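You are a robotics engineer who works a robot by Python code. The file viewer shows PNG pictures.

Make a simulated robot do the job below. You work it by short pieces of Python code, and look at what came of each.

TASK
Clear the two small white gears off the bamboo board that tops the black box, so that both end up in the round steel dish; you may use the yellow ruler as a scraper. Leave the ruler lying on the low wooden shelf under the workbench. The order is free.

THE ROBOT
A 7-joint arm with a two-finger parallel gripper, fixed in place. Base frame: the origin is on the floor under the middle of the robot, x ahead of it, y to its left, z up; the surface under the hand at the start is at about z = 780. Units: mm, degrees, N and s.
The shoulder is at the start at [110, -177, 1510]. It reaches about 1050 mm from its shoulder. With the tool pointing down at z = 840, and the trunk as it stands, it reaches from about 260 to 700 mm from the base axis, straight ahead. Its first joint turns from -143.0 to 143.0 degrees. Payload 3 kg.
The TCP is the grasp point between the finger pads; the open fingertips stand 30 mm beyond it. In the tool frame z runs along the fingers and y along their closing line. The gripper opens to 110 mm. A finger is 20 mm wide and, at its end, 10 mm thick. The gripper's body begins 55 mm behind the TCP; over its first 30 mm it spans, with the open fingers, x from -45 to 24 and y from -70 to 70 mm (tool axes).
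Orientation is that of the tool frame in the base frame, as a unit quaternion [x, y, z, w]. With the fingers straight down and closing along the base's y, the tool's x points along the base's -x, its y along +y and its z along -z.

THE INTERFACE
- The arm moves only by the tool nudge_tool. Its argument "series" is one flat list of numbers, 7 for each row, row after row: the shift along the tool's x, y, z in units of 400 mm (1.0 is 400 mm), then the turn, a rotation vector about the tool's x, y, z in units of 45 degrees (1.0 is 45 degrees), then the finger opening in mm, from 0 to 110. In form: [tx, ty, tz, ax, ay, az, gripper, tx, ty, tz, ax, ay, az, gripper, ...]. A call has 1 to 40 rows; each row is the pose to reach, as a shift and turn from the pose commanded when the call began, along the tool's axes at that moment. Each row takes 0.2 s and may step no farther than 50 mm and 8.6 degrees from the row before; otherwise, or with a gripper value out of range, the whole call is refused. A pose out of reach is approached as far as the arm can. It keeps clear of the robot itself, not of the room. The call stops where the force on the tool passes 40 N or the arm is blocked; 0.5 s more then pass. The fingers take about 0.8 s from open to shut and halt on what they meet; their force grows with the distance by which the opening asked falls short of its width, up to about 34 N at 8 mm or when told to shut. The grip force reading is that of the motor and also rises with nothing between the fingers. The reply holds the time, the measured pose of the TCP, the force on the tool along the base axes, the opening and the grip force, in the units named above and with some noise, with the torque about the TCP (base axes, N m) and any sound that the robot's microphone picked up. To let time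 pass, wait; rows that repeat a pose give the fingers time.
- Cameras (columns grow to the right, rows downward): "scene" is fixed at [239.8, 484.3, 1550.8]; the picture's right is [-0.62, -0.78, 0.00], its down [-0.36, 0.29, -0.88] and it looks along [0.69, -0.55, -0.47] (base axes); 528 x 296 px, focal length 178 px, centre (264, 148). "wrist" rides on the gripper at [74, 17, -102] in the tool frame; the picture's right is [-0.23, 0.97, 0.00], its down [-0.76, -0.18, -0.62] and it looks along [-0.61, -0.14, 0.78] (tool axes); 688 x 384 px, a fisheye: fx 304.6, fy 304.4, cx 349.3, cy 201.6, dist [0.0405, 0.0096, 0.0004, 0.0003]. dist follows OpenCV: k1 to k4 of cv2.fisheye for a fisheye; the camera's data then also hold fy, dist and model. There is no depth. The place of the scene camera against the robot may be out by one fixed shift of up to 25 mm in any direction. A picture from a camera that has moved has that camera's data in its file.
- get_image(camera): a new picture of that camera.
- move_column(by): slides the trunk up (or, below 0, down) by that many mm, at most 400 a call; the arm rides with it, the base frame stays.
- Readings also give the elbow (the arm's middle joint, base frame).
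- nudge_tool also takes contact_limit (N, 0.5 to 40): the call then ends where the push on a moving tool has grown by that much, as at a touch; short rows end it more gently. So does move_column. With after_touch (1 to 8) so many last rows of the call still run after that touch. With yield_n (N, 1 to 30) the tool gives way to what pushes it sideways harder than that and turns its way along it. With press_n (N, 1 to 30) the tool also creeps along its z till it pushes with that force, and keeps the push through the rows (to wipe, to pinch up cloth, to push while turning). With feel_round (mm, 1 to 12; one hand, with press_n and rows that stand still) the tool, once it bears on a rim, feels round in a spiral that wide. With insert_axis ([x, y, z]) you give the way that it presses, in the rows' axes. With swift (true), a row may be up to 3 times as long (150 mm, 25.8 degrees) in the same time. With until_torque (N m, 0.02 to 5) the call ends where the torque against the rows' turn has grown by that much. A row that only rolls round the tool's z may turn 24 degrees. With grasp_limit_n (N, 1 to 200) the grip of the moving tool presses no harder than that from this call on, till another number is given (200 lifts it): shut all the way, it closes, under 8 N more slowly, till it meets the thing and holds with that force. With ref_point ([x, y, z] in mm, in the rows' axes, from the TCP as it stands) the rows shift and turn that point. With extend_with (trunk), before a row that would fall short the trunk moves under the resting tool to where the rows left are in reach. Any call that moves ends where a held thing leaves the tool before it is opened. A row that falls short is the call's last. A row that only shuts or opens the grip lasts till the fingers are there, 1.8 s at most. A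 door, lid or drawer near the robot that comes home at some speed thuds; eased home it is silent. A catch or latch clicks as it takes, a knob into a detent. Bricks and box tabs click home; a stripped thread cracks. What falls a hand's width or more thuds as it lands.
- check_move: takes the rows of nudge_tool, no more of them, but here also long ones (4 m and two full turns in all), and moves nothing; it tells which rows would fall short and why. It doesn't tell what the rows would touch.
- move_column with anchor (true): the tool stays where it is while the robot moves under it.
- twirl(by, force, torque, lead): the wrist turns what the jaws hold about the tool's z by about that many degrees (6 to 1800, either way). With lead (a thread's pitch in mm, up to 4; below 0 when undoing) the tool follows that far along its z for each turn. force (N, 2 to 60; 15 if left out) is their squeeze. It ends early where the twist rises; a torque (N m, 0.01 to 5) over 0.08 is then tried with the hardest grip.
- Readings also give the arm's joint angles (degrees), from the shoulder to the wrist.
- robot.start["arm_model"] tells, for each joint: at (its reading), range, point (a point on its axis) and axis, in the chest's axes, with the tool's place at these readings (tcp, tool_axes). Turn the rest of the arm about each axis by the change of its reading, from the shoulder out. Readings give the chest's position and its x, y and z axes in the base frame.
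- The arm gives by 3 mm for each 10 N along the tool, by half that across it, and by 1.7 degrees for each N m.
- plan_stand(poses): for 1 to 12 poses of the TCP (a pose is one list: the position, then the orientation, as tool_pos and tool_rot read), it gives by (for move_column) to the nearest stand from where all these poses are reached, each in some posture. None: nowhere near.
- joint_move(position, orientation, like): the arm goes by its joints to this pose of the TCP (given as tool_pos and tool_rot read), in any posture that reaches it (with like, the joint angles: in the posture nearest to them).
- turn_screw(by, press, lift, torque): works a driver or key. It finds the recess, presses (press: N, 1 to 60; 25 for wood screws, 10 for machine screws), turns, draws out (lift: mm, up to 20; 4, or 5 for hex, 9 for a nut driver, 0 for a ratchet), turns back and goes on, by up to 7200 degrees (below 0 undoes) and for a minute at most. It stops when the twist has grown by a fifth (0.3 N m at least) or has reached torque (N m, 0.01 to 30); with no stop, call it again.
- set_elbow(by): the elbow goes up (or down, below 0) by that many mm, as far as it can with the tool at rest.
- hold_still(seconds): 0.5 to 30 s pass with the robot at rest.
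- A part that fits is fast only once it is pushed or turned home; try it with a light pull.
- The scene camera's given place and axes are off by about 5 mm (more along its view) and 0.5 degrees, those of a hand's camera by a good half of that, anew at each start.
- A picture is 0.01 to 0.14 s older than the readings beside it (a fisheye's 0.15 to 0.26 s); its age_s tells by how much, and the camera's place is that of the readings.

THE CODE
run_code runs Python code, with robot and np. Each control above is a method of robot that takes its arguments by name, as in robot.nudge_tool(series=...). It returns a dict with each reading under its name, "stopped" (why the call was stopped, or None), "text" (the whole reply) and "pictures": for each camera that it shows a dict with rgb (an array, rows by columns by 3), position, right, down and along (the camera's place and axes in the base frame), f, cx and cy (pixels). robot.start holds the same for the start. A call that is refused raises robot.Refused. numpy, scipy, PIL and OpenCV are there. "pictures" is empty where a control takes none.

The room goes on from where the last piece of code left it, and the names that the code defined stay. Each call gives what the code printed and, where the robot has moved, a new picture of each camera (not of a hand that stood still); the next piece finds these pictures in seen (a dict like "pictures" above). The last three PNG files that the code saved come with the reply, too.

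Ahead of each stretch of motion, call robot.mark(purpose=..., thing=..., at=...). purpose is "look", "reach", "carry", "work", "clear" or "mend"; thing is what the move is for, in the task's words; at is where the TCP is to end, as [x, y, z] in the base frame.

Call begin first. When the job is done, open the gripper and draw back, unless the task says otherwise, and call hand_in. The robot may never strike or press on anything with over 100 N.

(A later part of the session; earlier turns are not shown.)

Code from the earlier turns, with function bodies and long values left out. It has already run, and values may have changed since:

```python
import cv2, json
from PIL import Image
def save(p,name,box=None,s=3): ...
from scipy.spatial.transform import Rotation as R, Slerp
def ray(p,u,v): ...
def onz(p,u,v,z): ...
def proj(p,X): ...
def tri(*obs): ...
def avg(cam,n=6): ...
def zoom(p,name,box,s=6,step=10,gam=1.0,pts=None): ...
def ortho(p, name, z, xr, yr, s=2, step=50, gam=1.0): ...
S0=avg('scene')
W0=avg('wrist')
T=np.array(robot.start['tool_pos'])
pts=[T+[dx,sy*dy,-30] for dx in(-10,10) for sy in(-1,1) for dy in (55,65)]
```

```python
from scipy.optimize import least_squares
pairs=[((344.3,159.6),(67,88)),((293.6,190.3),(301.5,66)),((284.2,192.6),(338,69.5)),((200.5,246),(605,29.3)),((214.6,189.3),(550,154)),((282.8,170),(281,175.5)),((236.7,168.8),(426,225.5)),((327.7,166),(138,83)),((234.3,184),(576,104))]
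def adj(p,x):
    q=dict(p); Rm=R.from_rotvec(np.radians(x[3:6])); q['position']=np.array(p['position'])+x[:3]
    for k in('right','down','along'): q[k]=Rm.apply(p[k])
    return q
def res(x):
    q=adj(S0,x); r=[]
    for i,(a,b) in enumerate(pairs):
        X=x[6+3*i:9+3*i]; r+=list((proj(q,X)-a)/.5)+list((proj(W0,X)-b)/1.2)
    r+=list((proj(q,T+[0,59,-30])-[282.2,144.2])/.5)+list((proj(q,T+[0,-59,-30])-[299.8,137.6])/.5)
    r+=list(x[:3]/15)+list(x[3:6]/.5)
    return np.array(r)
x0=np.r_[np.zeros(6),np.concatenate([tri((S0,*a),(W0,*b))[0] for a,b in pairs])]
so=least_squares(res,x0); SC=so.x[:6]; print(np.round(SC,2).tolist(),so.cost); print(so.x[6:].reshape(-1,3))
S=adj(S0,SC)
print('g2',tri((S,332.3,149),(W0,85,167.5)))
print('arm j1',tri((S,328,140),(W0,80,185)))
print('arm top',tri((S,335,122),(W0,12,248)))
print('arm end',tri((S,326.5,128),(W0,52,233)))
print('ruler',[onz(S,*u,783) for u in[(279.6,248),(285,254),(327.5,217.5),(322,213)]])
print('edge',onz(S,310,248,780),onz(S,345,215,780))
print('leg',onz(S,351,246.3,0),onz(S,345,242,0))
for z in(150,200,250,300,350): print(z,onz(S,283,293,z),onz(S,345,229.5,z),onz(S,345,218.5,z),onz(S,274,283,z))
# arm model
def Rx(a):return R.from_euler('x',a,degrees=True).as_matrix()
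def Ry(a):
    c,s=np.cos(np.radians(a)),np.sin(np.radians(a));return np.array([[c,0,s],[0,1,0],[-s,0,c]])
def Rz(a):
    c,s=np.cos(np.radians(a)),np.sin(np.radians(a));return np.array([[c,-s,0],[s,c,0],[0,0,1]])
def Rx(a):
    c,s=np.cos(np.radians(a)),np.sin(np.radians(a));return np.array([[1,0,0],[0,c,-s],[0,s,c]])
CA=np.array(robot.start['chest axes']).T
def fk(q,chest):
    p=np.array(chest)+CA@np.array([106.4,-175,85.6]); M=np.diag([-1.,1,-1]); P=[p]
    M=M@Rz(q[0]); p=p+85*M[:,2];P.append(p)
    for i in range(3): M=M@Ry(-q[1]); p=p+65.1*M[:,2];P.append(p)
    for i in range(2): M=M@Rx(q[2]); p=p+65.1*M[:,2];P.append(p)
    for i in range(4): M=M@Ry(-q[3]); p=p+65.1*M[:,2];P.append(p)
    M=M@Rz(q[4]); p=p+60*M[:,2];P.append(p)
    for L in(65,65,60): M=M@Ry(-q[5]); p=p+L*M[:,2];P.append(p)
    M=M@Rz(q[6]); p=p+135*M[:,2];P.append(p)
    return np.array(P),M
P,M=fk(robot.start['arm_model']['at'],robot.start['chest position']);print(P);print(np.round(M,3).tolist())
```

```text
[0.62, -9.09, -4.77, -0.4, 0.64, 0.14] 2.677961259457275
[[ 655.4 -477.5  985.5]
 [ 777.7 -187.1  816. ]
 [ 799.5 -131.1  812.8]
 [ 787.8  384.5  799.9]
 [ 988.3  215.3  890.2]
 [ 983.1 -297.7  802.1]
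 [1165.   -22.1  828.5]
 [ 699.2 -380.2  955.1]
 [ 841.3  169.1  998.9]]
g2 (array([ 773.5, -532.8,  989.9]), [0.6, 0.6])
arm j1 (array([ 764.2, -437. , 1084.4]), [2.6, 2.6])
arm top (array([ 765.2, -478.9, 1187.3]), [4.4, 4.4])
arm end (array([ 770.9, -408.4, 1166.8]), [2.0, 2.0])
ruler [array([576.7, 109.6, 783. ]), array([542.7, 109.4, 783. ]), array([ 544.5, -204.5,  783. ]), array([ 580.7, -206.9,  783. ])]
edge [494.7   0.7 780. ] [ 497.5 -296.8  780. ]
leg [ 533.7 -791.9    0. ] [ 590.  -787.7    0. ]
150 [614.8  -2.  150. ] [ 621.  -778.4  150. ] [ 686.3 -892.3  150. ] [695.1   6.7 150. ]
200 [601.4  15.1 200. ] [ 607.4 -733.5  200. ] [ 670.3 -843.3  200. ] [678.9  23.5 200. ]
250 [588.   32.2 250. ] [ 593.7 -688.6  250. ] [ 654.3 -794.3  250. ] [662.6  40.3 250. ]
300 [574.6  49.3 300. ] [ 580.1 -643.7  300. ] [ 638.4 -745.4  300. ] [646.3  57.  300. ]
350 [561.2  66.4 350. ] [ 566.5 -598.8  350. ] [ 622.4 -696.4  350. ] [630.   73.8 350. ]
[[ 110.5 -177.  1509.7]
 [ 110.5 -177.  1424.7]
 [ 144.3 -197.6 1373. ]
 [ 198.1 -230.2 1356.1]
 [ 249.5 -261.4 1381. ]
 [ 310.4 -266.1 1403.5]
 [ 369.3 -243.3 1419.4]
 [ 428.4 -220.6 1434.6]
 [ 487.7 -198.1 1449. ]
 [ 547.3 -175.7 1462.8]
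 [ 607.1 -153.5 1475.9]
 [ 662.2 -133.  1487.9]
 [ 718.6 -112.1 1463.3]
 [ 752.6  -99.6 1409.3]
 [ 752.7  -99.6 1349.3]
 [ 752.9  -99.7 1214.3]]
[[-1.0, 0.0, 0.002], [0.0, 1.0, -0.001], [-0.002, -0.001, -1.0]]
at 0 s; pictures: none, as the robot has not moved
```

```python
last=robot.start
def pose(r=None):
    r=r or last; return np.array(r['tool_pos'],float),R.from_quat(r['tool_rot'])
DOWN=R.from_quat([0,1,0,0])
def ori(yaw=0,pitch=0,roll=0):
    # pitch>0: fingers point forward (+x); roll about base x; yaw about base z
    return R.from_euler('z',yaw,degrees=True)*R.from_euler('y',-pitch,degrees=True)*R.from_euler('x',roll,degrees=True)*DOWN
grip_cmd=110.
def plan(wps,v=40,w=7,blend=30,ease=True,start=None):
    p0,r0=start or pose(); P=[p0];Rs=[r0];G=[grip_cmd]
    for wp in wps:
        P.append(np.array(wp[0],float));Rs.append(wp[1] if wp[1] is not None else Rs[-1]);G.append(wp[2] if len(wp)>2 and wp[2] is not None else G[-1])
    P=np.array(P); d=[max(np.linalg.norm(P[i+1]-P[i])/v,np.degrees((Rs[i].inv()*Rs[i+1]).magnitude())/w,1e-3) for i in range(len(P)-1)]
    s=np.r_[0,np.cumsum(d)]; sl=Slerp(s,R.concatenate(Rs)); L=s[-1]
    if ease:
        n=int(np.ceil(L+1.6)); wt=np.minimum(1,np.minimum((np.arange(n)+1)/2.5,(n-np.arange(n))/2.5))
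        while L/wt.sum()*wt.max()>1.0001: n+=1; wt=np.minimum(1,np.minimum((np.arange(n)+1)/2.5,(n-np.arange(n))/2.5))
    else: n=int(np.ceil(L)); wt=np.ones(n)
    ts=np.minimum(np.cumsum(wt)/wt.sum()*L,L); out=[]
    for t in ts:
        h=min(blend/v,t,L-t); tt=np.clip(np.linspace(t-h,t+h,9),0,L)
        p=np.array([np.interp(tt,s,P[:,k]).mean() for k in range(3)])
        out.append((p,sl(tt).mean(),float(np.interp(t,s,G))))
    return out
def rows(path,start=None):
    p0,r0=start or pose(); ser=[]
    for p,r,g in path:
        ser+=list(r0.inv().apply(p-p0)/400)+list(np.degrees((r0.inv()*r).as_rotvec())/45)+[g]
    return [float(x) for x in ser]
def show(r):
    print({k:r.get(k) for k in('stopped','time_s','tool_pos','tool_rot','contact_force','moment','opening','gripper_force','joint angles','elbow','chest position')})
    for l in r['text'].split('\n'):
        if l.split(':')[0] not in('time_s','tool_pos','tool_rot','contact_force','moment','opening','gripper_force','joint angles','elbow','chest position','chest axes','trunk travel left (down, up)'): print('  >',l)
def run(path,**kw):
    global last,grip_cmd
    last=robot.nudge_tool(series=rows(path),**kw); grip_cmd=path[-1][2]; show(last); return last
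def go(wps,v=40,w=7,blend=30,ease=True,**kw): return run(plan(wps,v,w,blend,ease),**kw)
def grip(g,n=1,**kw):
    global last,grip_cmd
    last=robot.nudge_tool(series=[0,0,0,0,0,0,g]*n,**kw); grip_cmd=g; show(last); return last
def chk(wps,**k): print(robot.check_move(series=rows(plan(wps,**k)))['text'])
chk([([615,-400,1160],DOWN,70),([655,-477,1080],DOWN,70),([655,-477,1005],DOWN,70)])
robot.mark(purpose='reach',thing='near small white gear',at=[615,-400,1160])
go([([640,-300,1195],DOWN,90),([615,-400,1160],DOWN,80)])
W1=avg('wrist');S1=adj(avg('scene'),SC)
zoom(W1,'a.png',(0,0,688,384),2,40)
```

```text
would fall short: row 4, 5, 6, 7, 8, 9, 10, 11, 12, 13, 14, 15 (row 4: joint 3, 6 at its end (1 is at the shoulder); short by 9.0 mm and 0.0 degrees; another posture of the arm reaches the last pose; with extend_with the robot looks for a place from which the rows are in reach)
{'stopped': None, 'time_s': 1.6, 'tool_pos': [705.6, -187.4, 1204.2], 'tool_rot': [0.0, 1.0, 0.0, 0.001], 'contact_force': [0.0, 0.7, -1.3], 'moment': [0.02, -0.04, -0.01], 'opening': 100.0, 'gripper_force': 0.0, 'joint angles': [56.7, 31.9, -36.5, 6.7, 5.9, -39.3, 19.0], 'elbow': [499.8, -255.4, 1407.5], 'chest position': [2.8, -2.8, 1424.6]}
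  > out of reach, approached as far as the arm can: row 4 (row 4: joint 3, 6 at its end (1 is at the shoulder); short by 17.0 mm and 0.0 degrees)
  > joints allow a turn about the tool's z of: [150.0, -190.0]
at 2 s; pictures: scene, wrist, a.png
```

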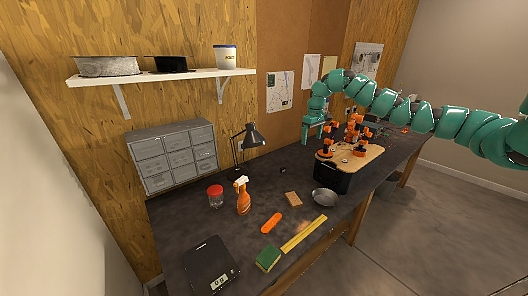

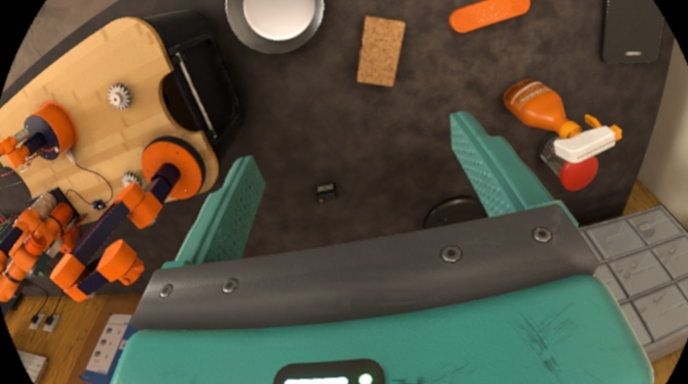

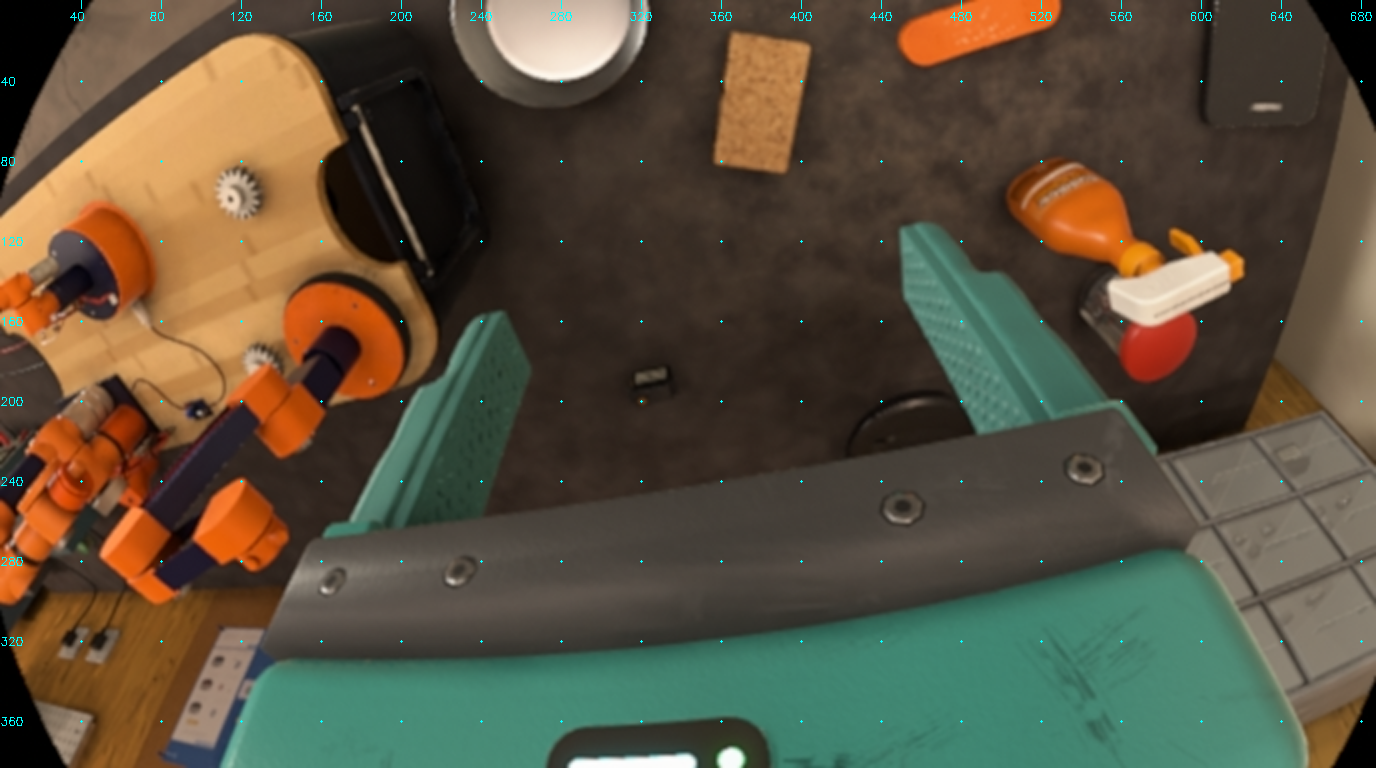

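```python
LO=np.array([r[0] for r in robot.start['arm_model']['range']]);HI=np.array([r[1] for r in robot.start['arm_model']['range']])
def ik(p,r,q0,chest=None,reg=.02):
    chest=chest if chest is not None else last['chest position']; Rm=r.as_matrix(); q0=np.clip(q0,LO+1e-3,HI-1e-3)
    def f(q):
        P,M=fk(q,chest); return np.r_[P[-1]-p,5*np.degrees(R.from_matrix(M@Rm.T).as_rotvec()),reg*(q-q0)*[1,3,2,4,1,3,1]]
    s=least_squares(f,q0,bounds=(LO,HI),max_nfev=60); return s.x,np.linalg.norm(s.fun[:6])
rng=np.random.default_rng(0)
def iks(p,r,chest=None,n=8):
    out=[]
    for i in range(n):
        q,e=ik(np.array(p,float),r,np.array(last['joint angles']) if i==0 else rng.uniform(LO,HI)*.8,chest)
        if e<2 or i==0: out.append((q,e))
    return out
for pit in(0,15,30,45):
    print('pitch',pit)
    chk([([640,-300,1170],ori(0,pit*.7),90),([615,-400,1120],ori(0,pit),70),([655,-477,1080],ori(0,pit),70),([655,-477,1005],ori(0,pit),70)])
for nm,p,r in[('g1',[655,-477,1005],DOWN),('g1 20',[655,-477,1005],ori(0,20)),('g2',[750,-533,1000],ori(0,45)),('dish',[620,-290,840],DOWN),('ruler',[560,-50,820],ori(90))]:
    print(nm)
    for q,e in iks(p,r): print('  ',q,round(e,1))
zoom(W1,'a.png',(0,0,260,310),4,20)
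```

```text
pitch 0
would fall short: row 1, 2, 3, 4, 5, 6, 7, 8, 9, 10, 11, 12, 13 (row 1: joint 3, 6 at its end (1 is at the shoulder); short by 14.0 mm and 0.0 degrees; another posture of the arm reaches the last pose; with extend_with the robot looks for a place from which the rows are in reach)
pitch 15
would fall short: row 1, 2, 3, 4, 5, 6, 7, 8, 9, 10, 11, 12, 13 (row 1: joint 3, 6 at its end (1 is at the shoulder); short by 14.0 mm and 1.0 degrees; another posture of the arm reaches the last pose; with extend_with the robot looks for a place from which the rows are in reach)
pitch 30
would fall short: row 1, 2, 3, 4, 5, 6, 7, 8, 9, 10, 11, 12, 13 (row 1: joint 3, 6 at its end (1 is at the shoulder); short by 13.0 mm and 2.0 degrees; another posture of the arm reaches the last pose; with extend_with the robot looks for a place from which the rows are in reach)
pitch 45
would fall short: row 1, 2, 3, 4, 5, 6, 7, 8, 9, 10, 11, 12, 13, 14 (row 1: joint 3, 6 at its end (1 is at the shoulder); short by 11.0 mm and 3.0 degrees; another posture of the arm reaches the last pose; with extend_with the robot looks for a place from which the rows are in reach)
g1
   [ 73.9  25.3 -30.    2.6 -12.3 -31.  -15.4] 0.0
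   [  8.9  18.7  16.2  14.5  19.7 -39.  -27.4] 0.0
   [  -7.1   20.2   25.9    9.7 -156.    36.   147. ] 0.0
   [ -15.5   23.8   29.6    4.3 -163.9   32.4  139.7] 0.0
   [ 48.6  18.7 -16.2  14.5 -19.7 -39.  -30. ] 0.0
g1 20
   [ 65.5  12.  -30.3  18.1 -36.6 -34.  -43.4] 0.0
   [ 71.3  11.6 -33.7  16.5 -40.8 -33.  -43. ] 0.0
   [ -9.6  11.6  36.   14.4  64.1 -30.6 -21.9] 0.0
   [ 13.1  13.   21.6  20.2  45.9 -34.3 -17.8] 0.1
   [   9.8   12.8   24.2   19.5 -130.6   33.7  162.3] 0.0
   [   4.    12.5   28.3   18.1 -125.2   32.6  161.8] 0.0
g2
   [ 77.1  16.4 -26.4   8.5  -3.2 -19.9 -42.1] 0.0
   [ 75.   31.8 -27.1 -10.   63.5  -6.6 -74.1] 0.0
   [ -9.6  28.2  31.8  -5.6  56.5 -16.4 -85.6] 0.0
   [ 17.3  15.5  16.   13.5  48.8 -22.5 -38.2] 0.0
   [ 16.   15.5  16.8  13.2  50.  -22.3 -38.5] 0.1
   [  23.1   35.    13.   -16.4 -102.3    9.    61.3] 0.1
dish
   [ 72.9  22.4 -36.   -5.9 -24.9 -20.5  10.2] 0.0
   [ 65.9  26.1 -34.2  -8.6 -13.9 -17.4  10.8] 0.2
   [-48.2  22.3  36.   -5.9  25.  -20.5 -35. ] 0.1
   [ -6.2   9.5  16.1  18.5  28.9 -34.8  -2.6] 0.0
   [134.6 -24.  -35.3   7.   20.2  19.2 144.4] 0.0
   [ -48.2   22.3   36.    -5.9 -154.9   20.5  145. ] 0.1
   [ -47.2    7.2   36.     7.6 -117.7   28.9  172. ] 0.7
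ruler
   [ 31.1  30.9 -36.  -15.4   5.3  -9.8 -53.8] 0.1
   [-48.    4.4  28.   19.1  54.2 -31.8 -53.2] 0.0
   [ -48.6    4.3   28.3   19.  -125.2   31.7  126.9] 0.0
   [ 12.7   4.8 -25.8  19.9 -50.  -32.6 -94.4] 0.0
   [  0.7   5.8 -17.   22.1 -33.6 -35.3 -89.7] 0.0
   [-36.5   5.5  20.3  21.4  39.8 -34.4 -56.5] 0.0
at 2 s; pictures: scene, wrist, a.png
```

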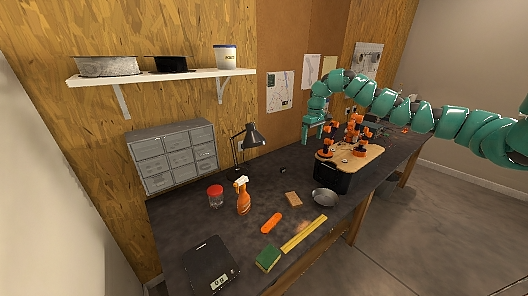

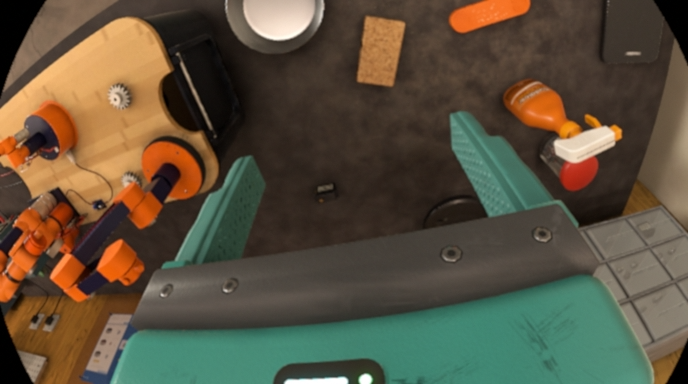

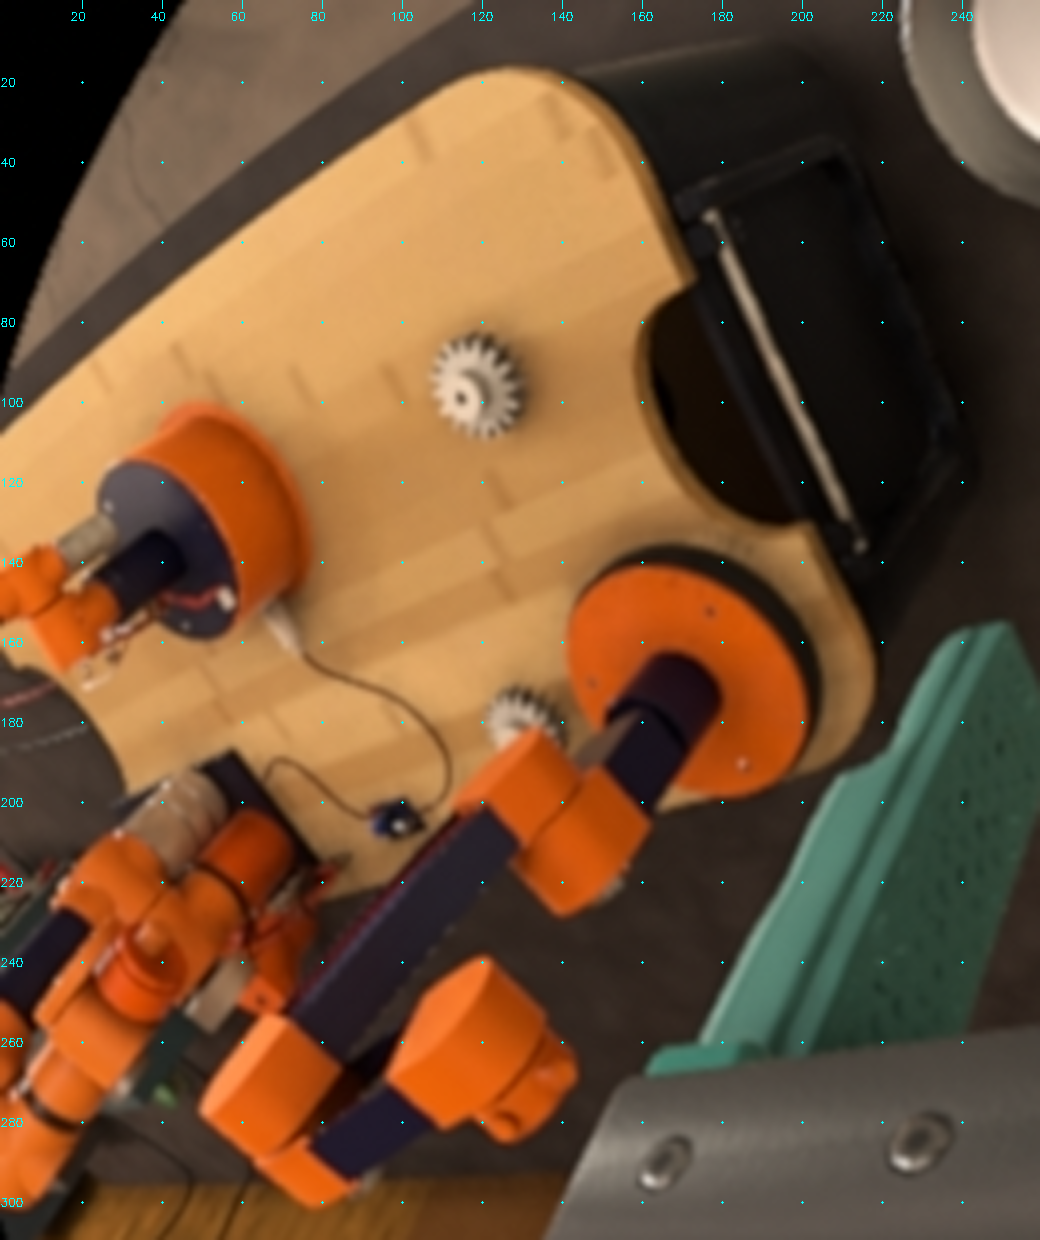

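```python
for nm,a,b,c in[('g1 hub',(67,88.3),(114.7,99),(344.3,159.6)),('screw1',(121,137),(177,152),None),('screw2',(133,175),(185,190.3),None),('screw3',(98,154),(147.5,170),None),
  ('notch',(112.5,60),(170,69),None),('mark',(58,29),(105,34),None),('mark2',(79,128),(124.5,145),None),('base2 white',(20.5,137),(56,149.5),(353.5,147)),('j1 c',(82,206.5),(140,228),None),('j1 c2',(79,162.5),(133,181.5),None),('end',(54,211),(121,239.5),None),('top',(20,270),(78,301),None),('top2',(16,225),(68,253),None)]:
    print(nm,tri((W0,*a),(W1,*b)), tri((W0,*a),(W1,*b),(S,*c)) if c else '')
print('arm2 joint',tri((W1,12,150),(S,363,141.5)))
print('arm2 top on x=650:',[(lambda o,d:o+d*(xx-o[0])/d[0])(*ray(S,366,127)) for xx in(600,625,650,675)])
print('arm3 end',tri((W1,34,242),(S,349,128)))
print('servo',tri((W1,99,204),(S,339,143.5)))
ortho(W1,'a.png',972,(530,870),(-850,-330),2.5,50,0.8)
chk([([695,-270,1140],DOWN,90),([640,-410,1095],DOWN,75),([655,-477,1060],DOWN,70),([655,-477,1005],DOWN,70)])
chk([([640,-410,1095],DOWN,75),([655,-477,1060],DOWN,70),([655,-477,1005],DOWN,70)])
```

```text
g1 hub (array([ 653.8, -502.4,  964.5]), [0.4, 0.4]) (array([ 654.6, -479.4,  985.4]), [1.5, 3.0, 1.5])
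screw1 (array([ 756.9, -445.1,  968.4]), [0.9, 0.9]) 
screw2 (array([ 824.7, -478. ,  958.5]), [1.0, 1.0]) 
screw3 (array([ 766.2, -506.9,  973.6]), [0.1, 0.1]) 
notch (array([ 652.3, -412.9,  942.9]), [1.5, 1.5]) 
mark (array([ 568.6, -484.3,  945.3]), [0.5, 0.5]) 
mark2 (array([ 717.9, -526.2,  965.8]), [2.4, 2.4]) 
base2 white (array([ 674.8, -651.5,  988.2]), [0.2, 0.2]) (array([ 673. , -599.7, 1022.1]), [4.4, 2.8, 3.2])
j1 c (array([ 798.3, -480.2, 1070.6]), [0.7, 0.7]) 
j1 c2 (array([ 752.4, -485.4, 1029.1]), [0.2, 0.2]) 
end (array([ 764.8, -439.5, 1130.3]), [0.1, 0.1]) 
top (array([ 798. , -516.8, 1182.1]), [0.3, 0.3]) 
top2 (array([ 760. , -529.2, 1141.6]), [0.7, 0.7]) 
arm2 joint (array([ 633.6, -615. , 1074.1]), [1.3, 1.3])
arm2 top on x=650: [array([ 600. , -504.6, 1206.2]), array([ 625. , -572.7, 1182.6]), array([ 650. , -640.8, 1159. ]), array([ 675. , -708.9, 1135.3])]
arm3 end (array([ 748.1, -638.2, 1121.2]), [0.6, 0.6])
servo (array([ 785.3, -628.1,  996.6]), [0.7, 0.7])
would fall short: row 1, 2, 3, 4, 5, 6, 7, 8, 9, 10, 11, 12 (row 1: joint 3, 6 at its end (1 is at the shoulder); short by 7.0 mm and 0.0 degrees; another posture of the arm reaches the last pose; with extend_with the robot looks for a place from which the rows are in reach)
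would fall short: row 1, 2, 3, 4, 5, 6, 7, 8, 9, 10, 11, 12 (row 1: joint 3, 6 at its end (1 is at the shoulder); short by 9.0 mm and 0.0 degrees; another posture of the arm reaches the last pose; with extend_with the robot looks for a place from which the rows are in reach)
at 2 s; pictures: scene, wrist, a.png
```

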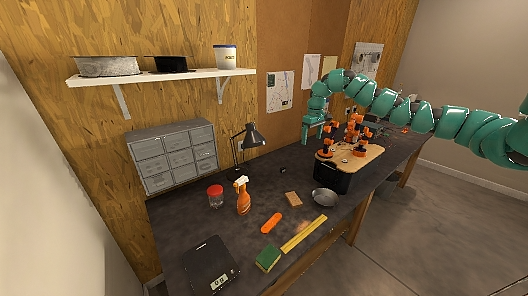

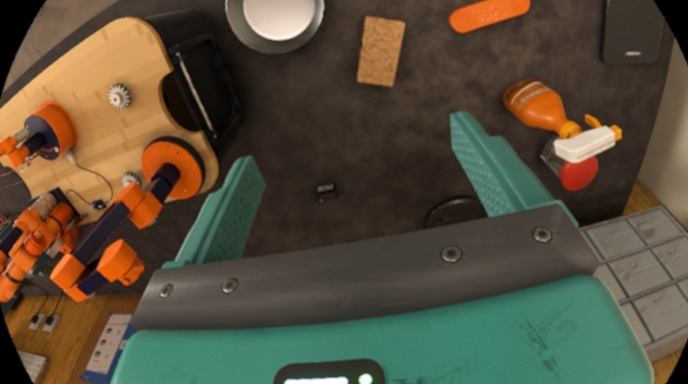

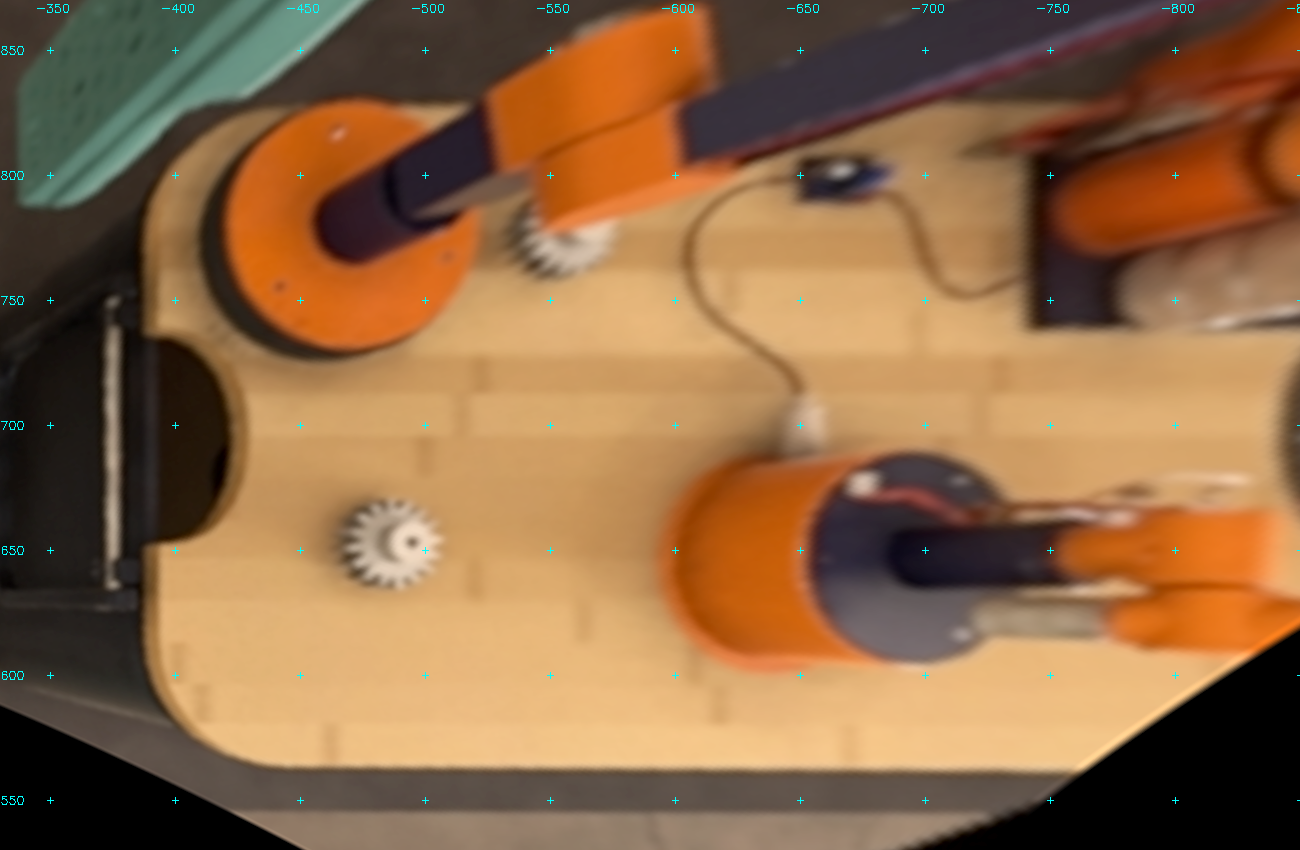

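```python
print(robot.check_move(series=[0,0,0,0,0,0,100])['text'])
p0,r0=pose()
for d in([0,0,-20],[10,0,0],[20,0,0],[0,-20,0],[0,-20,-20],[10,-20,-20],[0,0,-45]):
    print(d,robot.check_move(series=rows([(p0+d,r0,100)]))['text'])
for z in(1204,1170,1140,1110,1080,1050,1000):
    ok=[]
    for rad in range(620,400,-10):
        q,e=ik(np.array([110+rad,-177,z]),DOWN,np.array(last['joint angles']))
        if e>1: break
        ok=(rad,q)
    print(z,ok)
```

```text
every row is in reach
[0, 0, -20] would fall short: row 1 (row 1: joint 3, 6 at its end (1 is at the shoulder); short by 13.0 mm and 0.0 degrees; the last pose is in reach with the trunk moved by -50.0 mm; with extend_with the robot looks for a place from which the rows are in reach)
[10, 0, 0] every row is in reach
[20, 0, 0] every row is in reach
[0, -20, 0] every row is in reach
[0, -20, -20] would fall short: row 1 (row 1: joint 3, 6 at its end (1 is at the shoulder); short by 14.0 mm and 0.0 degrees; the last pose is in reach with the trunk moved by -50.0 mm; with extend_with the robot looks for a place from which the rows are in reach)
[10, -20, -20] every row is in reach
[0, 0, -45] would fall short: row 1 (row 1: joint 3, 6 at its end (1 is at the shoulder); short by 38.0 mm and 0.0 degrees; the last pose is in reach with the trunk moved by -50.0 mm; with extend_with the robot looks for a place from which the rows are in reach)
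1204 (600, array([ 53.5,  32.2, -35. ,   6.2,   6.8, -39. ,  19.4]))
1170 (600, array([ 53.6,  29.3, -36. ,   6.8,  -2.1, -38.9,  17.4]))
1140 (610, array([ 52.2,  29.7, -34.8,   4.9,  -0.9, -36.4,  17.2]))
1110 (600, array([ 50.7,  23.7, -36. ,   8.6, -20.1, -39. ,  10.9]))
1080 (600, array([ 50.7,  22.2, -36. ,   8.4, -24.3, -37.9,   9.5]))
1050 (590, array([ 47.7,  18.3, -36. ,  10.7, -37.2, -38.4,   2.6]))
1000 (510, array([ 29.3,   9.6, -36. ,  21.2, -69.5, -39. , -24. ]))
at 2 s; pictures: scene, wrist
```

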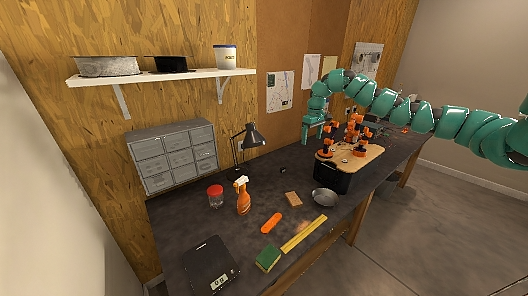

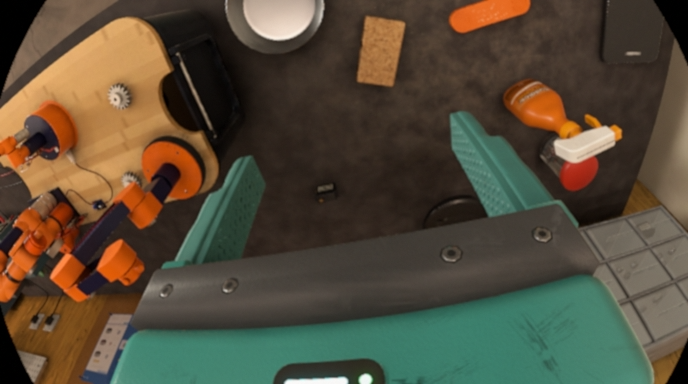

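```python
import time
def fkv(Q,chest):
    n=len(Q); Q=np.radians(Q)
    def rot(ax,a):
        c,s=np.cos(a),np.sin(a);M=np.zeros((n,3,3));i,j=[(1,2),(2,0),(0,1)][ax];M[:,ax,ax]=1;M[:,i,i]=c;M[:,j,j]=c;M[:,i,j]=-s;M[:,j,i]=s;return M
    p=np.tile(np.array(chest)+CA@np.array([106.4,-175,85.6]),(n,1));M=np.diag([-1.,1,-1])@rot(2,Q[:,0]);p=p+85*M[:,:,2]
    for ax,a,Ls in[(1,-Q[:,1],[65.1]*3),(0,Q[:,2],[65.1]*2),(1,-Q[:,3],[65.1]*4),(2,Q[:,4],[60]),(1,-Q[:,5],[65,65,60]),(2,Q[:,6],[135])]:
        A=rot(ax,a)
        for L in Ls: M=M@A;p=p+L*M[:,:,2]
    return p,M
SCL=np.array([1,3,2,4,1,3,1.])
def ikv(Pt,Rt,Q0,chest,it=60):
    Q=Q0.copy().astype(float);n=len(Q)
    def err(p,M): return np.c_[Pt-p,300*R.from_matrix(Rt@M.transpose(0,2,1)).as_rotvec()]
    for k in range(it):
        p,M=fkv(Q,chest);e=err(p,M);J=np.zeros((n,6,7))
        for j in range(7):
            Q2=Q.copy();Q2[:,j]+=.01/SCL[j];p2,M2=fkv(Q2,chest);D=M2@M.transpose(0,2,1)
            J[:,:,j]=np.c_[p2-p,300*np.c_[D[:,2,1],D[:,0,2],D[:,1,0]]]/.01
        for _ in range(3):
            dq=(J.transpose(0,2,1)@np.linalg.solve(J@J.transpose(0,2,1)+.05*np.eye(6),e[...,None]))[...,0]
            bl=((Q<=LO+1e-6)&(dq<0))|((Q>=HI-1e-6)&(dq>0));J=J*(~bl)[:,None,:]
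        dq*=np.minimum(1,15/np.maximum(np.abs(dq).max(1),1e-9))[:,None];Q=np.clip(Q+dq/SCL,LO,HI)
        if np.abs(e).max()<.05:break
    return Q,np.linalg.norm(err(*fkv(Q,chest)),axis=1)
t=time.time();ch=last['chest position']
rads=np.arange(300,901,30);zs=np.arange(1250,700,-40)
def rmap(r,rads,zs,ns=6):
    G=np.array([[110+a,-177,z] for z in zs for a in rads for _ in range(ns)],float)
    Q0=rng.uniform([-30,0,-36,-15,-70,-39,-60],[80,37,0,35,40,10,60],(len(G),7))
    Q,e=ikv(G,r.as_matrix(),Q0,ch,40);ok=(e<1).reshape(len(zs),len(rads),ns).sum(2)
    print('     ',' '.join('%3d'%a for a in rads))
    for z,o in zip(zs,ok):print('%5d'%z,' '.join('%3s'%(k or '.') for k in o))
rmap(DOWN,rads,zs);rmap(ori(0,35),rads,zs);print(time.time()-t)
```

```text
300 330 360 390 420 450 480 510 540 570 600 630 660 690 720 750 780 810 840 870 900
 1250   .   .   .   .   .   .   .   .   .   .   4   6   4   6   .   .   .   .   .   .   .
 1210   .   .   .   .   .   .   .   .   .   .   5   5   3   6   .   .   .   .   .   .   .
 1170   .   .   .   .   .   .   .   .   .   .   4   4   5   5   .   .   .   .   .   .   .
 1130   .   .   .   .   .   .   .   .   .   .   .   5   5   6   .   .   .   .   .   .   .
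 1090   .   .   .   .   .   .   .   .   .   .   2   5   5   6   .   .   .   .   .   .   .
 1050   .   .   .   .   .   .   .   .   .   .   6   6   6   5   .   .   .   .   .   .   .
 1010   .   1   .   .   .   .   .   .   .   4   6   5   6   .   .   .   .   .   .   .   .
  970   .   3   3   4   5   3   5   4   4   6   6   6   5   .   .   .   .   .   .   .   .
  930   3   3   2   5   4   4   3   4   6   6   6   6   6   .   .   .   .   .   .   .   .
  890   4   4   3   5   4   5   5   6   6   6   6   5   .   .   .   .   .   .   .   .   .
  850   3   3   2   5   3   4   5   6   6   6   6   6   .   .   .   .   .   .   .   .   .
  810   3   3   4   3   3   6   6   6   6   5   6   .   .   .   .   .   .   .   .   .   .
  770   6   4   4   4   6   5   6   6   6   6   .   .   .   .   .   .   .   .   .   .   .
  730   5   6   3   6   6   6   6   6   4   .   .   .   .   .   .   .   .   .   .   .   .
      300 330 360 390 420 450 480 510 540 570 600 630 660 690 720 750 780 810 840 870 900
 1250   .   .   .   .   .   .   3   4   5   5   3   4   5   4   6   6   6   6   .   .   .
 1210   .   .   .   .   .   .   .   6   6   4   5   5   5   5   5   5   5   6   .   .   .
 1170   .   .   .   .   .   .   .   4   4   6   4   6   6   5   5   6   5   6   .   .   .
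 1130   .   .   .   .   .   .   .   3   4   1   5   4   5   5   4   5   5   6   .   .   .
 1090   .   .   .   .   .   .   .   4   5   5   3   3   3   5   6   6   6   5   .   .   .
 1050   .   .   .   .   .   .   4   5   4   3   5   2   3   3   4   6   5   6   .   .   .
 1010   .   .   .   .   .   .   1   4   4   4   3   4   5   6   6   6   6   6   .   .   .
  970   .   .   .   .   .   5   6   3   4   4   5   4   3   5   5   6   6   .   .   .   .
  930   .   .   .   .   5   3   1   3   4   2   4   6   6   6   6   5   6   .   .   .   .
  890   .   .   4   4   3   5   4   5   2   5   3   6   5   6   6   6   .   .   .   .   .
  850   4   5   5   2   5   3   5   3   4   5   6   6   6   6   6   .   .   .   .   .   .
  810   4   5   4   3   5   2   6   3   6   6   6   6   6   6   4   .   .   .   .   .   .
  770   5   3   4   5   4   6   6   5   5   5   6   6   5   6   .   .   .   .   .   .   .
  730   2   4   5   5   5   3   6   5   5   6   6   6   .   .   .   .   .   .   .   .   .
1.147414207458496
at 2 s; pictures: none, as the robot has not moved
```

```python
for pit in(10,20,30):
    print(pit)
    chk([([712,-250,1175],ori(0,pit*.5),90),([650,-390,1110],ori(0,pit),75),([640,-475,1070],ori(0,pit),70),([650,-477,1002],ori(0,pit),70),([650,-470,1050],ori(0,pit),70),([670,-280,1030],ori(0,pit),70),([620,-275,840],ori(0,pit),70)])
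```

```text
10
would fall short: row 1, 2, 3, 4, 5, 6, 7, 8, 9, 10, 11, 12, 13, 14, 15, 16, 17, 18, 19, 20, 21, 22, 23 (row 1: joint 3, 6 at its end (1 is at the shoulder); short by 9.0 mm and 1.0 degrees; another posture of the arm reaches the last pose; with extend_with the robot looks for a place from which the rows are in reach)
20
would fall short: row 1, 2, 3, 4, 5, 6, 7, 8, 9, 10, 11, 12, 13, 14, 15, 16, 17, 18, 19, 20, 21, 22, 23 (row 1: joint 3, 6 at its end (1 is at the shoulder); short by 13.0 mm and 2.0 degrees; another posture of the arm reaches the last pose; with extend_with the robot looks for a place from which the rows are in reach)
30
would fall short: row 1, 2, 3, 4, 5, 6, 7, 8, 9, 10, 11, 12, 13, 14, 15, 16, 17, 18, 19, 20, 21, 22, 23 (row 1: joint 3, 6 at its end (1 is at the shoulder); short by 10.0 mm and 3.0 degrees; another posture of the arm reaches the last pose; with extend_with the robot looks for a place from which the rows are in reach)
at 2 s; pictures: scene, wrist
```

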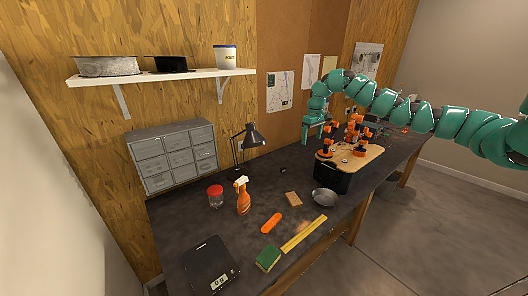

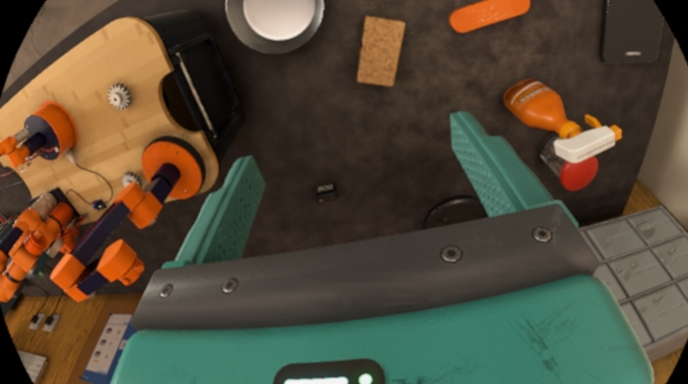

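```python
def sols(p,r,chest=None,n=150):
    chest=chest if chest is not None else last['chest position']
    Q0=rng.uniform(LO,HI,(n,7));Q,e=ikv(np.array(p,float),r.as_matrix(),Q0,chest,60);Q=Q[e<.5]
    m=(np.minimum(Q-LO,HI-Q)*SCL).min(1) if len(Q) else np.zeros(0);i=np.argsort(-m);return Q[i],m[i]
for pit in(0,10,20,30):
    print(pit)
    chk([([718+pit*1.2,-230,1190],ori(0,pit*.4),90),([690,-330,1130],ori(0,pit),75),([650,-450,1080],ori(0,pit),70),([655,-477,1002],ori(0,pit),70)])
    Q,m=sols([645,-460,1085],ori(0,pit));k=(Q[:,5]<5)&(Q[:,2]<0)&(np.abs(Q[:,4])<100)
    print(np.c_[Q[k],m[k]][:6])
```

```text
0
would fall short: row 5, 6, 7, 8, 9 (row 5: joint 3, 6 at its end (1 is at the shoulder); short by 22.0 mm and 0.0 degrees; another posture of the arm reaches the last pose; with extend_with the robot looks for a place from which the rows are in reach)
[[ 75.4  22.1 -34.4   9.3 -24.7 -38.7 -19.8   1. ]
 [ 75.3  22.1 -34.4   9.3 -24.7 -38.7 -19.8   1. ]
 [ 75.3  22.1 -34.4   9.3 -24.8 -38.7 -19.8   1. ]
 [ 75.3  22.1 -34.4   9.4 -24.8 -38.7 -19.8   0.9]
 [ 75.2  22.  -34.3   9.4 -24.9 -38.7 -19.9   0.8]
 [ 75.2  22.  -34.3   9.4 -24.9 -38.7 -19.9   0.8]]
10
would fall short: row 3, 4, 5, 6, 7, 8, 9, 10, 11, 12 (row 3: joint 3, 6 at its end (1 is at the shoulder); short by 17.0 mm and 1.0 degrees; another posture of the arm reaches the last pose; with extend_with the robot looks for a place from which the rows are in reach)
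[[ 69.9  15.9 -35.9  15.9 -44.  -38.9 -35.5   0.2]
 [ 69.8  15.9 -35.8  16.  -44.  -39.  -35.5   0.1]
 [ 69.8  15.9 -35.8  16.  -44.  -39.  -35.5   0.1]
 [ 69.8  15.9 -35.8  16.  -44.  -39.  -35.6   0.1]
 [ 69.8  15.9 -35.8  16.  -44.  -39.  -35.6   0.1]
 [ 69.7  15.9 -35.8  16.  -44.  -39.  -35.6   0.1]]
20
would fall short: row 3, 4, 5, 6, 7, 8, 9, 10, 11, 12 (row 3: joint 3, 6 at its end (1 is at the shoulder); short by 28.0 mm and 4.0 degrees; another posture of the arm reaches the last pose; with extend_with the robot looks for a place from which the rows are in reach)
[[ 62.3  12.9 -34.6  21.  -47.1 -37.9 -46.3   2.8]
 [ 61.4  13.  -34.   21.3 -46.4 -38.1 -46.4   2.6]
 [ 60.8  13.1 -33.5  21.4 -45.8 -38.3 -46.4   2.2]
 [ 60.7  13.1 -33.5  21.5 -45.8 -38.3 -46.4   2.1]
 [ 60.3  13.1 -33.2  21.6 -45.4 -38.4 -46.4   1.8]
 [ 60.3  13.1 -33.1  21.6 -45.4 -38.4 -46.4   1.8]]
30
would fall short: row 3, 4, 5, 6, 7, 8, 9, 10, 11, 12, 13 (row 3: joint 3, 6 at its end (1 is at the shoulder); short by 22.0 mm and 5.0 degrees; another posture of the arm reaches the last pose; with extend_with the robot looks for a place from which the rows are in reach)
[[ 56.6  10.9 -32.3  24.9 -41.2 -37.  -52.8   5.9]
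 [ 57.5  10.8 -33.2  24.7 -42.5 -36.8 -53.2   5.6]
 [ 55.4  11.1 -31.1  25.2 -39.4 -37.4 -52.2   4.8]
 [ 58.6  10.7 -34.2  24.4 -43.9 -36.5 -53.5   3.6]
 [ 58.9  10.7 -34.5  24.3 -44.3 -36.4 -53.6   3. ]
 [ 59.2  10.6 -34.7  24.2 -44.6 -36.3 -53.7   2.6]]
at 2 s; pictures: scene, wrist
```

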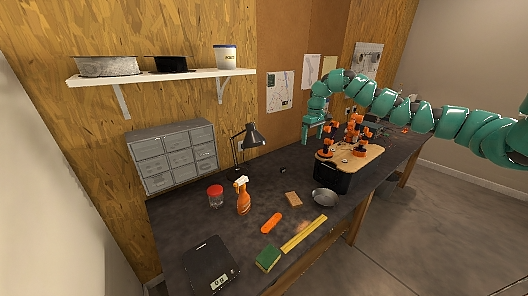

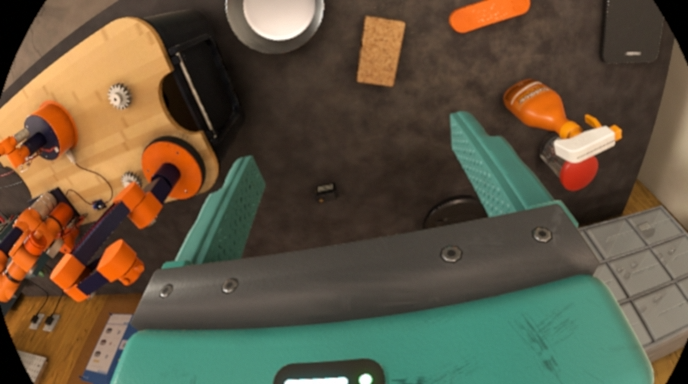

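```python
ch2=np.array(last['chest position'])+[0,0,70]
for nm,p,r in[('pre',[620,-455,1065],DOWN),('pre10',[620,-455,1065],ori(0,10)),('g1',[655,-482,1000],DOWN),('up',[650,-480,1040],DOWN),('over',[630,-280,1020],DOWN),('dish',[620,-280,835],DOWN),('g2',[752,-545,998],ori(0,45)),('g2pre',[670,-520,1080],ori(0,45)),('ruler',[560,-50,820],ori(90))]:
    Q,m=sols(p,r,ch2);k=(Q[:,5]<5)&(Q[:,2]<5)&(np.abs(Q[:,4])<100)
    print(nm);print(np.c_[Q[k],m[k]][:3])
    if nm.startswith('pre'):
        qe=Q[k][0];q0=np.array(last['joint angles'])
        for t in np.linspace(0,1,9):
            P,M=fk(q0+(qe-q0)*t,ch2);print('    ',P[-1],P[-3],np.round(M[:,2],2).tolist())
```

```text
pre
[[ 68.4  14.9 -32.2  13.5 -44.  -37.7 -33.3   4. ]
 [ 66.3  14.9 -31.1  14.2 -43.5 -38.  -34.1   3. ]
 [ 64.7  14.9 -30.3  14.7 -43.  -38.2 -34.7   2.3]]
     [ 703.6 -186.6 1276.6] [ 701.9 -186.3 1471.6] [0.01, -0.0, -1.0]
     [ 714.8 -219.4 1262.6] [ 706.1 -222.7 1457.4] [0.04, 0.02, -1.0]
     [ 721.3 -254.7 1245.2] [ 706.9 -260.1 1439.6] [0.07, 0.03, -1.0]
     [ 722.  -291.7 1223.9] [ 703.7 -297.7 1418. ] [0.09, 0.03, -1.0]
     [ 716.3 -329.2 1198.8] [ 696.3 -334.7 1392.7] [0.1, 0.03, -0.99]
     [ 703.5 -365.8 1169.8] [ 684.3 -369.9 1363.8] [0.1, 0.02, -0.99]
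     [ 683.2 -400.  1137.3] [ 667.5 -402.3 1331.7] [0.08, 0.01, -1.0]
     [ 655.3 -430.2 1102.1] [ 646.  -431.  1296.9] [0.05, 0.0, -1.0]
     [ 620. -455. 1065.] [ 620. -455. 1260.] [0.0, 0.0, -1.0]
pre10
[[ 63.7  11.5 -32.3  18.5 -48.5 -36.5 -44.4   7.4]
 [ 62.5  11.6 -31.5  18.8 -47.5 -36.7 -44.5   6.9]
 [ 64.6  11.4 -32.8  18.2 -49.2 -36.3 -44.3   6.4]]
     [ 703.6 -186.6 1276.6] [ 701.9 -186.3 1471.6] [0.01, -0.0, -1.0]
     [ 722.  -210.4 1269.8] [ 705.6 -218.3 1463.9] [0.08, 0.04, -1.0]
     [ 735.3 -240.5 1259. ] [ 705.9 -254.  1451.3] [0.15, 0.07, -0.99]
     [ 741.8 -276.  1242.7] [ 701.5 -292.  1432.9] [0.21, 0.08, -0.97]
     [ 739.7 -315.1 1219.9] [ 691.7 -330.8 1408.3] [0.25, 0.08, -0.97]
     [ 727.4 -355.6 1190.1] [ 675.7 -368.4 1377.6] [0.27, 0.07, -0.96]
     [ 703.7 -394.4 1153.4] [ 652.8 -403.  1341.4] [0.26, 0.04, -0.96]
     [ 667.9 -428.6 1111. ] [ 623.  -432.4 1300.7] [0.23, 0.02, -0.97]
     [ 620. -455. 1065.] [ 586.1 -455.  1257. ] [0.17, 0.0, -0.98]
g1
[[ 62.3  28.  -22.2  -4.   -4.4 -23.3 -16.5  26.9]
 [ 61.9  20.7 -21.9   6.  -19.  -30.9 -22.6  24.2]
 [ 61.4  20.5 -21.7   6.3 -19.1 -31.1 -22.9  23.6]]
up
[[ 69.3  29.8 -27.3  -4.2  -0.4 -24.3 -14.6  17.5]
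 [ 65.9  19.8 -25.7   8.2 -23.9 -33.9 -24.   15.3]
 [ 62.5  19.1 -23.9   9.8 -24.4 -34.8 -26.   12.6]]
over
[[ 44.9   9.6 -32.9  18.3 -58.7 -37.  -28.4   6.1]
 [ 44.1   9.7 -32.4  18.5 -58.1 -37.1 -28.5   5.7]
 [ 45.4   9.6 -33.2  18.1 -59.1 -36.9 -28.3   5.7]]
dish
[[ 37.8  10.3 -17.2  12.3 -29.  -28.6 -16.1  31.3]
 [ 37.5  10.3 -17.   12.4 -28.8 -28.6 -16.1  31.2]
 [ 46.3  10.3 -21.5  10.3 -36.2 -27.4 -15.1  29. ]]
g2
[[ 46.6  16.7  -5.2   9.8  25.5 -18.8 -48.7  60.7]
 [ 48.5  16.7  -6.4   9.6  23.9 -18.7 -48.7  59.2]
 [ 57.   17.1 -11.9   8.3  17.8 -17.7 -49.1  48.3]]
g2pre
[[ 38.9  10.7   4.9  22.5  36.2 -28.3 -32.2  32.1]
 [ 39.2  10.7   4.5  22.6  35.7 -28.4 -32.4  31.9]
 [ 39.4  10.7   4.3  22.6  35.4 -28.4 -32.5  31.8]]
ruler
[[  8.1   6.1 -17.2  16.9 -32.4 -29.9 -85.8  27.2]
 [ 17.9   5.5 -22.6  15.2 -43.  -28.4 -87.7  26.8]
 [ 19.    5.4 -23.1  15.  -44.1 -28.3 -87.8  25.8]]
at 2 s; pictures: none, as the robot has not moved
```

```python
for p,r in[([630,-310,1045],DOWN),([640,-340,1045],DOWN),([630,-350,1045],ori(0,8)),([610,-370,1045],DOWN)]:
    Q,m=sols(p,r,ch2,300);k=(Q[:,5]<5)&(Q[:,2]<5)&(np.abs(Q[:,4])<100)
    print(p);print(np.c_[Q[k],m[k]][:2])
    if k.any():
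        qe=Q[k][0];q0=np.array(last['joint angles'])
        for t in np.linspace(0,1,7):
            P,M=fk(q0+(qe-q0)*t,ch2);print('    ',P[-1],P[-3],np.round(M[:,2],2).tolist())
```

```text
[630, -310, 1045]
[[ 49.2  10.5 -34.2  18.  -59.9 -37.8 -30.8   3.6]
 [ 48.9  10.5 -34.   18.1 -59.7 -37.9 -30.9   3.4]]
     [ 703.6 -186.6 1276.6] [ 701.9 -186.3 1471.6] [0.01, -0.0, -1.0]
     [ 725.  -196.4 1261.4] [ 707.3 -202.6 1455.5] [0.09, 0.03, -1.0]
     [ 737.8 -214.2 1238.6] [ 708.7 -224.2 1431.1] [0.15, 0.05, -0.99]
     [ 738.3 -238.3 1205.1] [ 703.9 -248.8 1396.8] [0.18, 0.05, -0.98]
     [ 722.6 -265.3 1160. ] [ 690.6 -273.4 1352.2] [0.16, 0.04, -0.99]
     [ 687.2 -290.7 1105.1] [ 666.5 -294.8 1298.9] [0.11, 0.02, -0.99]
     [ 630. -310. 1045.] [ 630. -310. 1240.] [0.0, -0.0, -1.0]
[640, -340, 1045]
[[ 55.   11.9 -33.6  15.9 -54.1 -37.5 -28.7   4.6]
 [ 53.8  11.9 -32.9  16.2 -53.5 -37.6 -29.    4.1]]
     [ 703.6 -186.6 1276.6] [ 701.9 -186.3 1471.6] [0.01, -0.0, -1.0]
     [ 722.2 -206.2 1257.7] [ 707.7 -211.8 1452.1] [0.07, 0.03, -1.0]
     [ 732.9 -231.6 1231.7] [ 709.2 -240.4 1425.1] [0.12, 0.05, -0.99]
     [ 732.6 -260.9 1196.9] [ 704.8 -270.  1389.7] [0.14, 0.05, -0.99]
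     [ 718.4 -291.2 1152.9] [ 692.7 -298.2 1346.1] [0.13, 0.04, -0.99]
     [ 688.  -318.9 1101.1] [ 671.4 -322.3 1295.4] [0.09, 0.02, -1.0]
     [ 640. -340. 1045.] [ 640. -340. 1240.] [0.0, -0.0, -1.0]
[630, -350, 1045]
[[ 48.    9.4 -32.2  21.  -56.1 -36.5 -39.8   7.5]
 [ 48.5   9.3 -32.6  20.9 -56.5 -36.4 -39.8   6.9]]
     [ 703.6 -186.6 1276.6] [ 701.9 -186.3 1471.6] [0.01, -0.0, -1.0]
     [ 732.3 -194.6 1270.3] [ 707.5 -206.3 1463.4] [0.13, 0.06, -0.99]
     [ 751.  -216.  1254.2] [ 708.  -235.  1443.4] [0.22, 0.1, -0.97]
     [ 754.9 -248.3 1223.3] [ 700.7 -268.4 1409.5] [0.28, 0.1, -0.96]
     [ 738.8 -285.9 1175.7] [ 682.4 -301.8 1361.7] [0.29, 0.08, -0.95]
     [ 698.1 -322.1 1113.9] [ 650.5 -330.3 1302.8] [0.24, 0.04, -0.97]
     [ 630. -350. 1045.] [ 602.9 -350.  1238.1] [0.14, -0.0, -0.99]
[610, -370, 1045]
[[ 55.7  10.4 -34.2  18.1 -60.1 -37.8 -37.9   3.5]
 [ 55.7  10.4 -34.2  18.1 -60.1 -37.8 -37.9   3.5]]
     [ 703.6 -186.6 1276.6] [ 701.9 -186.3 1471.6] [0.01, -0.0, -1.0]
     [ 724.7 -208.2 1261.8] [ 706.7 -214.1 1455.8] [0.09, 0.03, -1.0]
     [ 736.2 -238.4 1239.1] [ 706.4 -247.4 1431.6] [0.15, 0.05, -0.99]
     [ 734.  -274.8 1205.8] [ 698.6 -283.4 1397.3] [0.18, 0.04, -0.98]
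     [ 714.  -312.8 1160.6] [ 681.1 -318.4 1352.7] [0.17, 0.03, -0.99]
     [ 673.2 -346.5 1105.3] [ 651.9 -348.6 1299.1] [0.11, 0.01, -0.99]
     [ 610. -370. 1045.] [ 610. -370. 1240.] [-0.0, 0.0, -1.0]
at 2 s; pictures: none, as the robot has not moved
```

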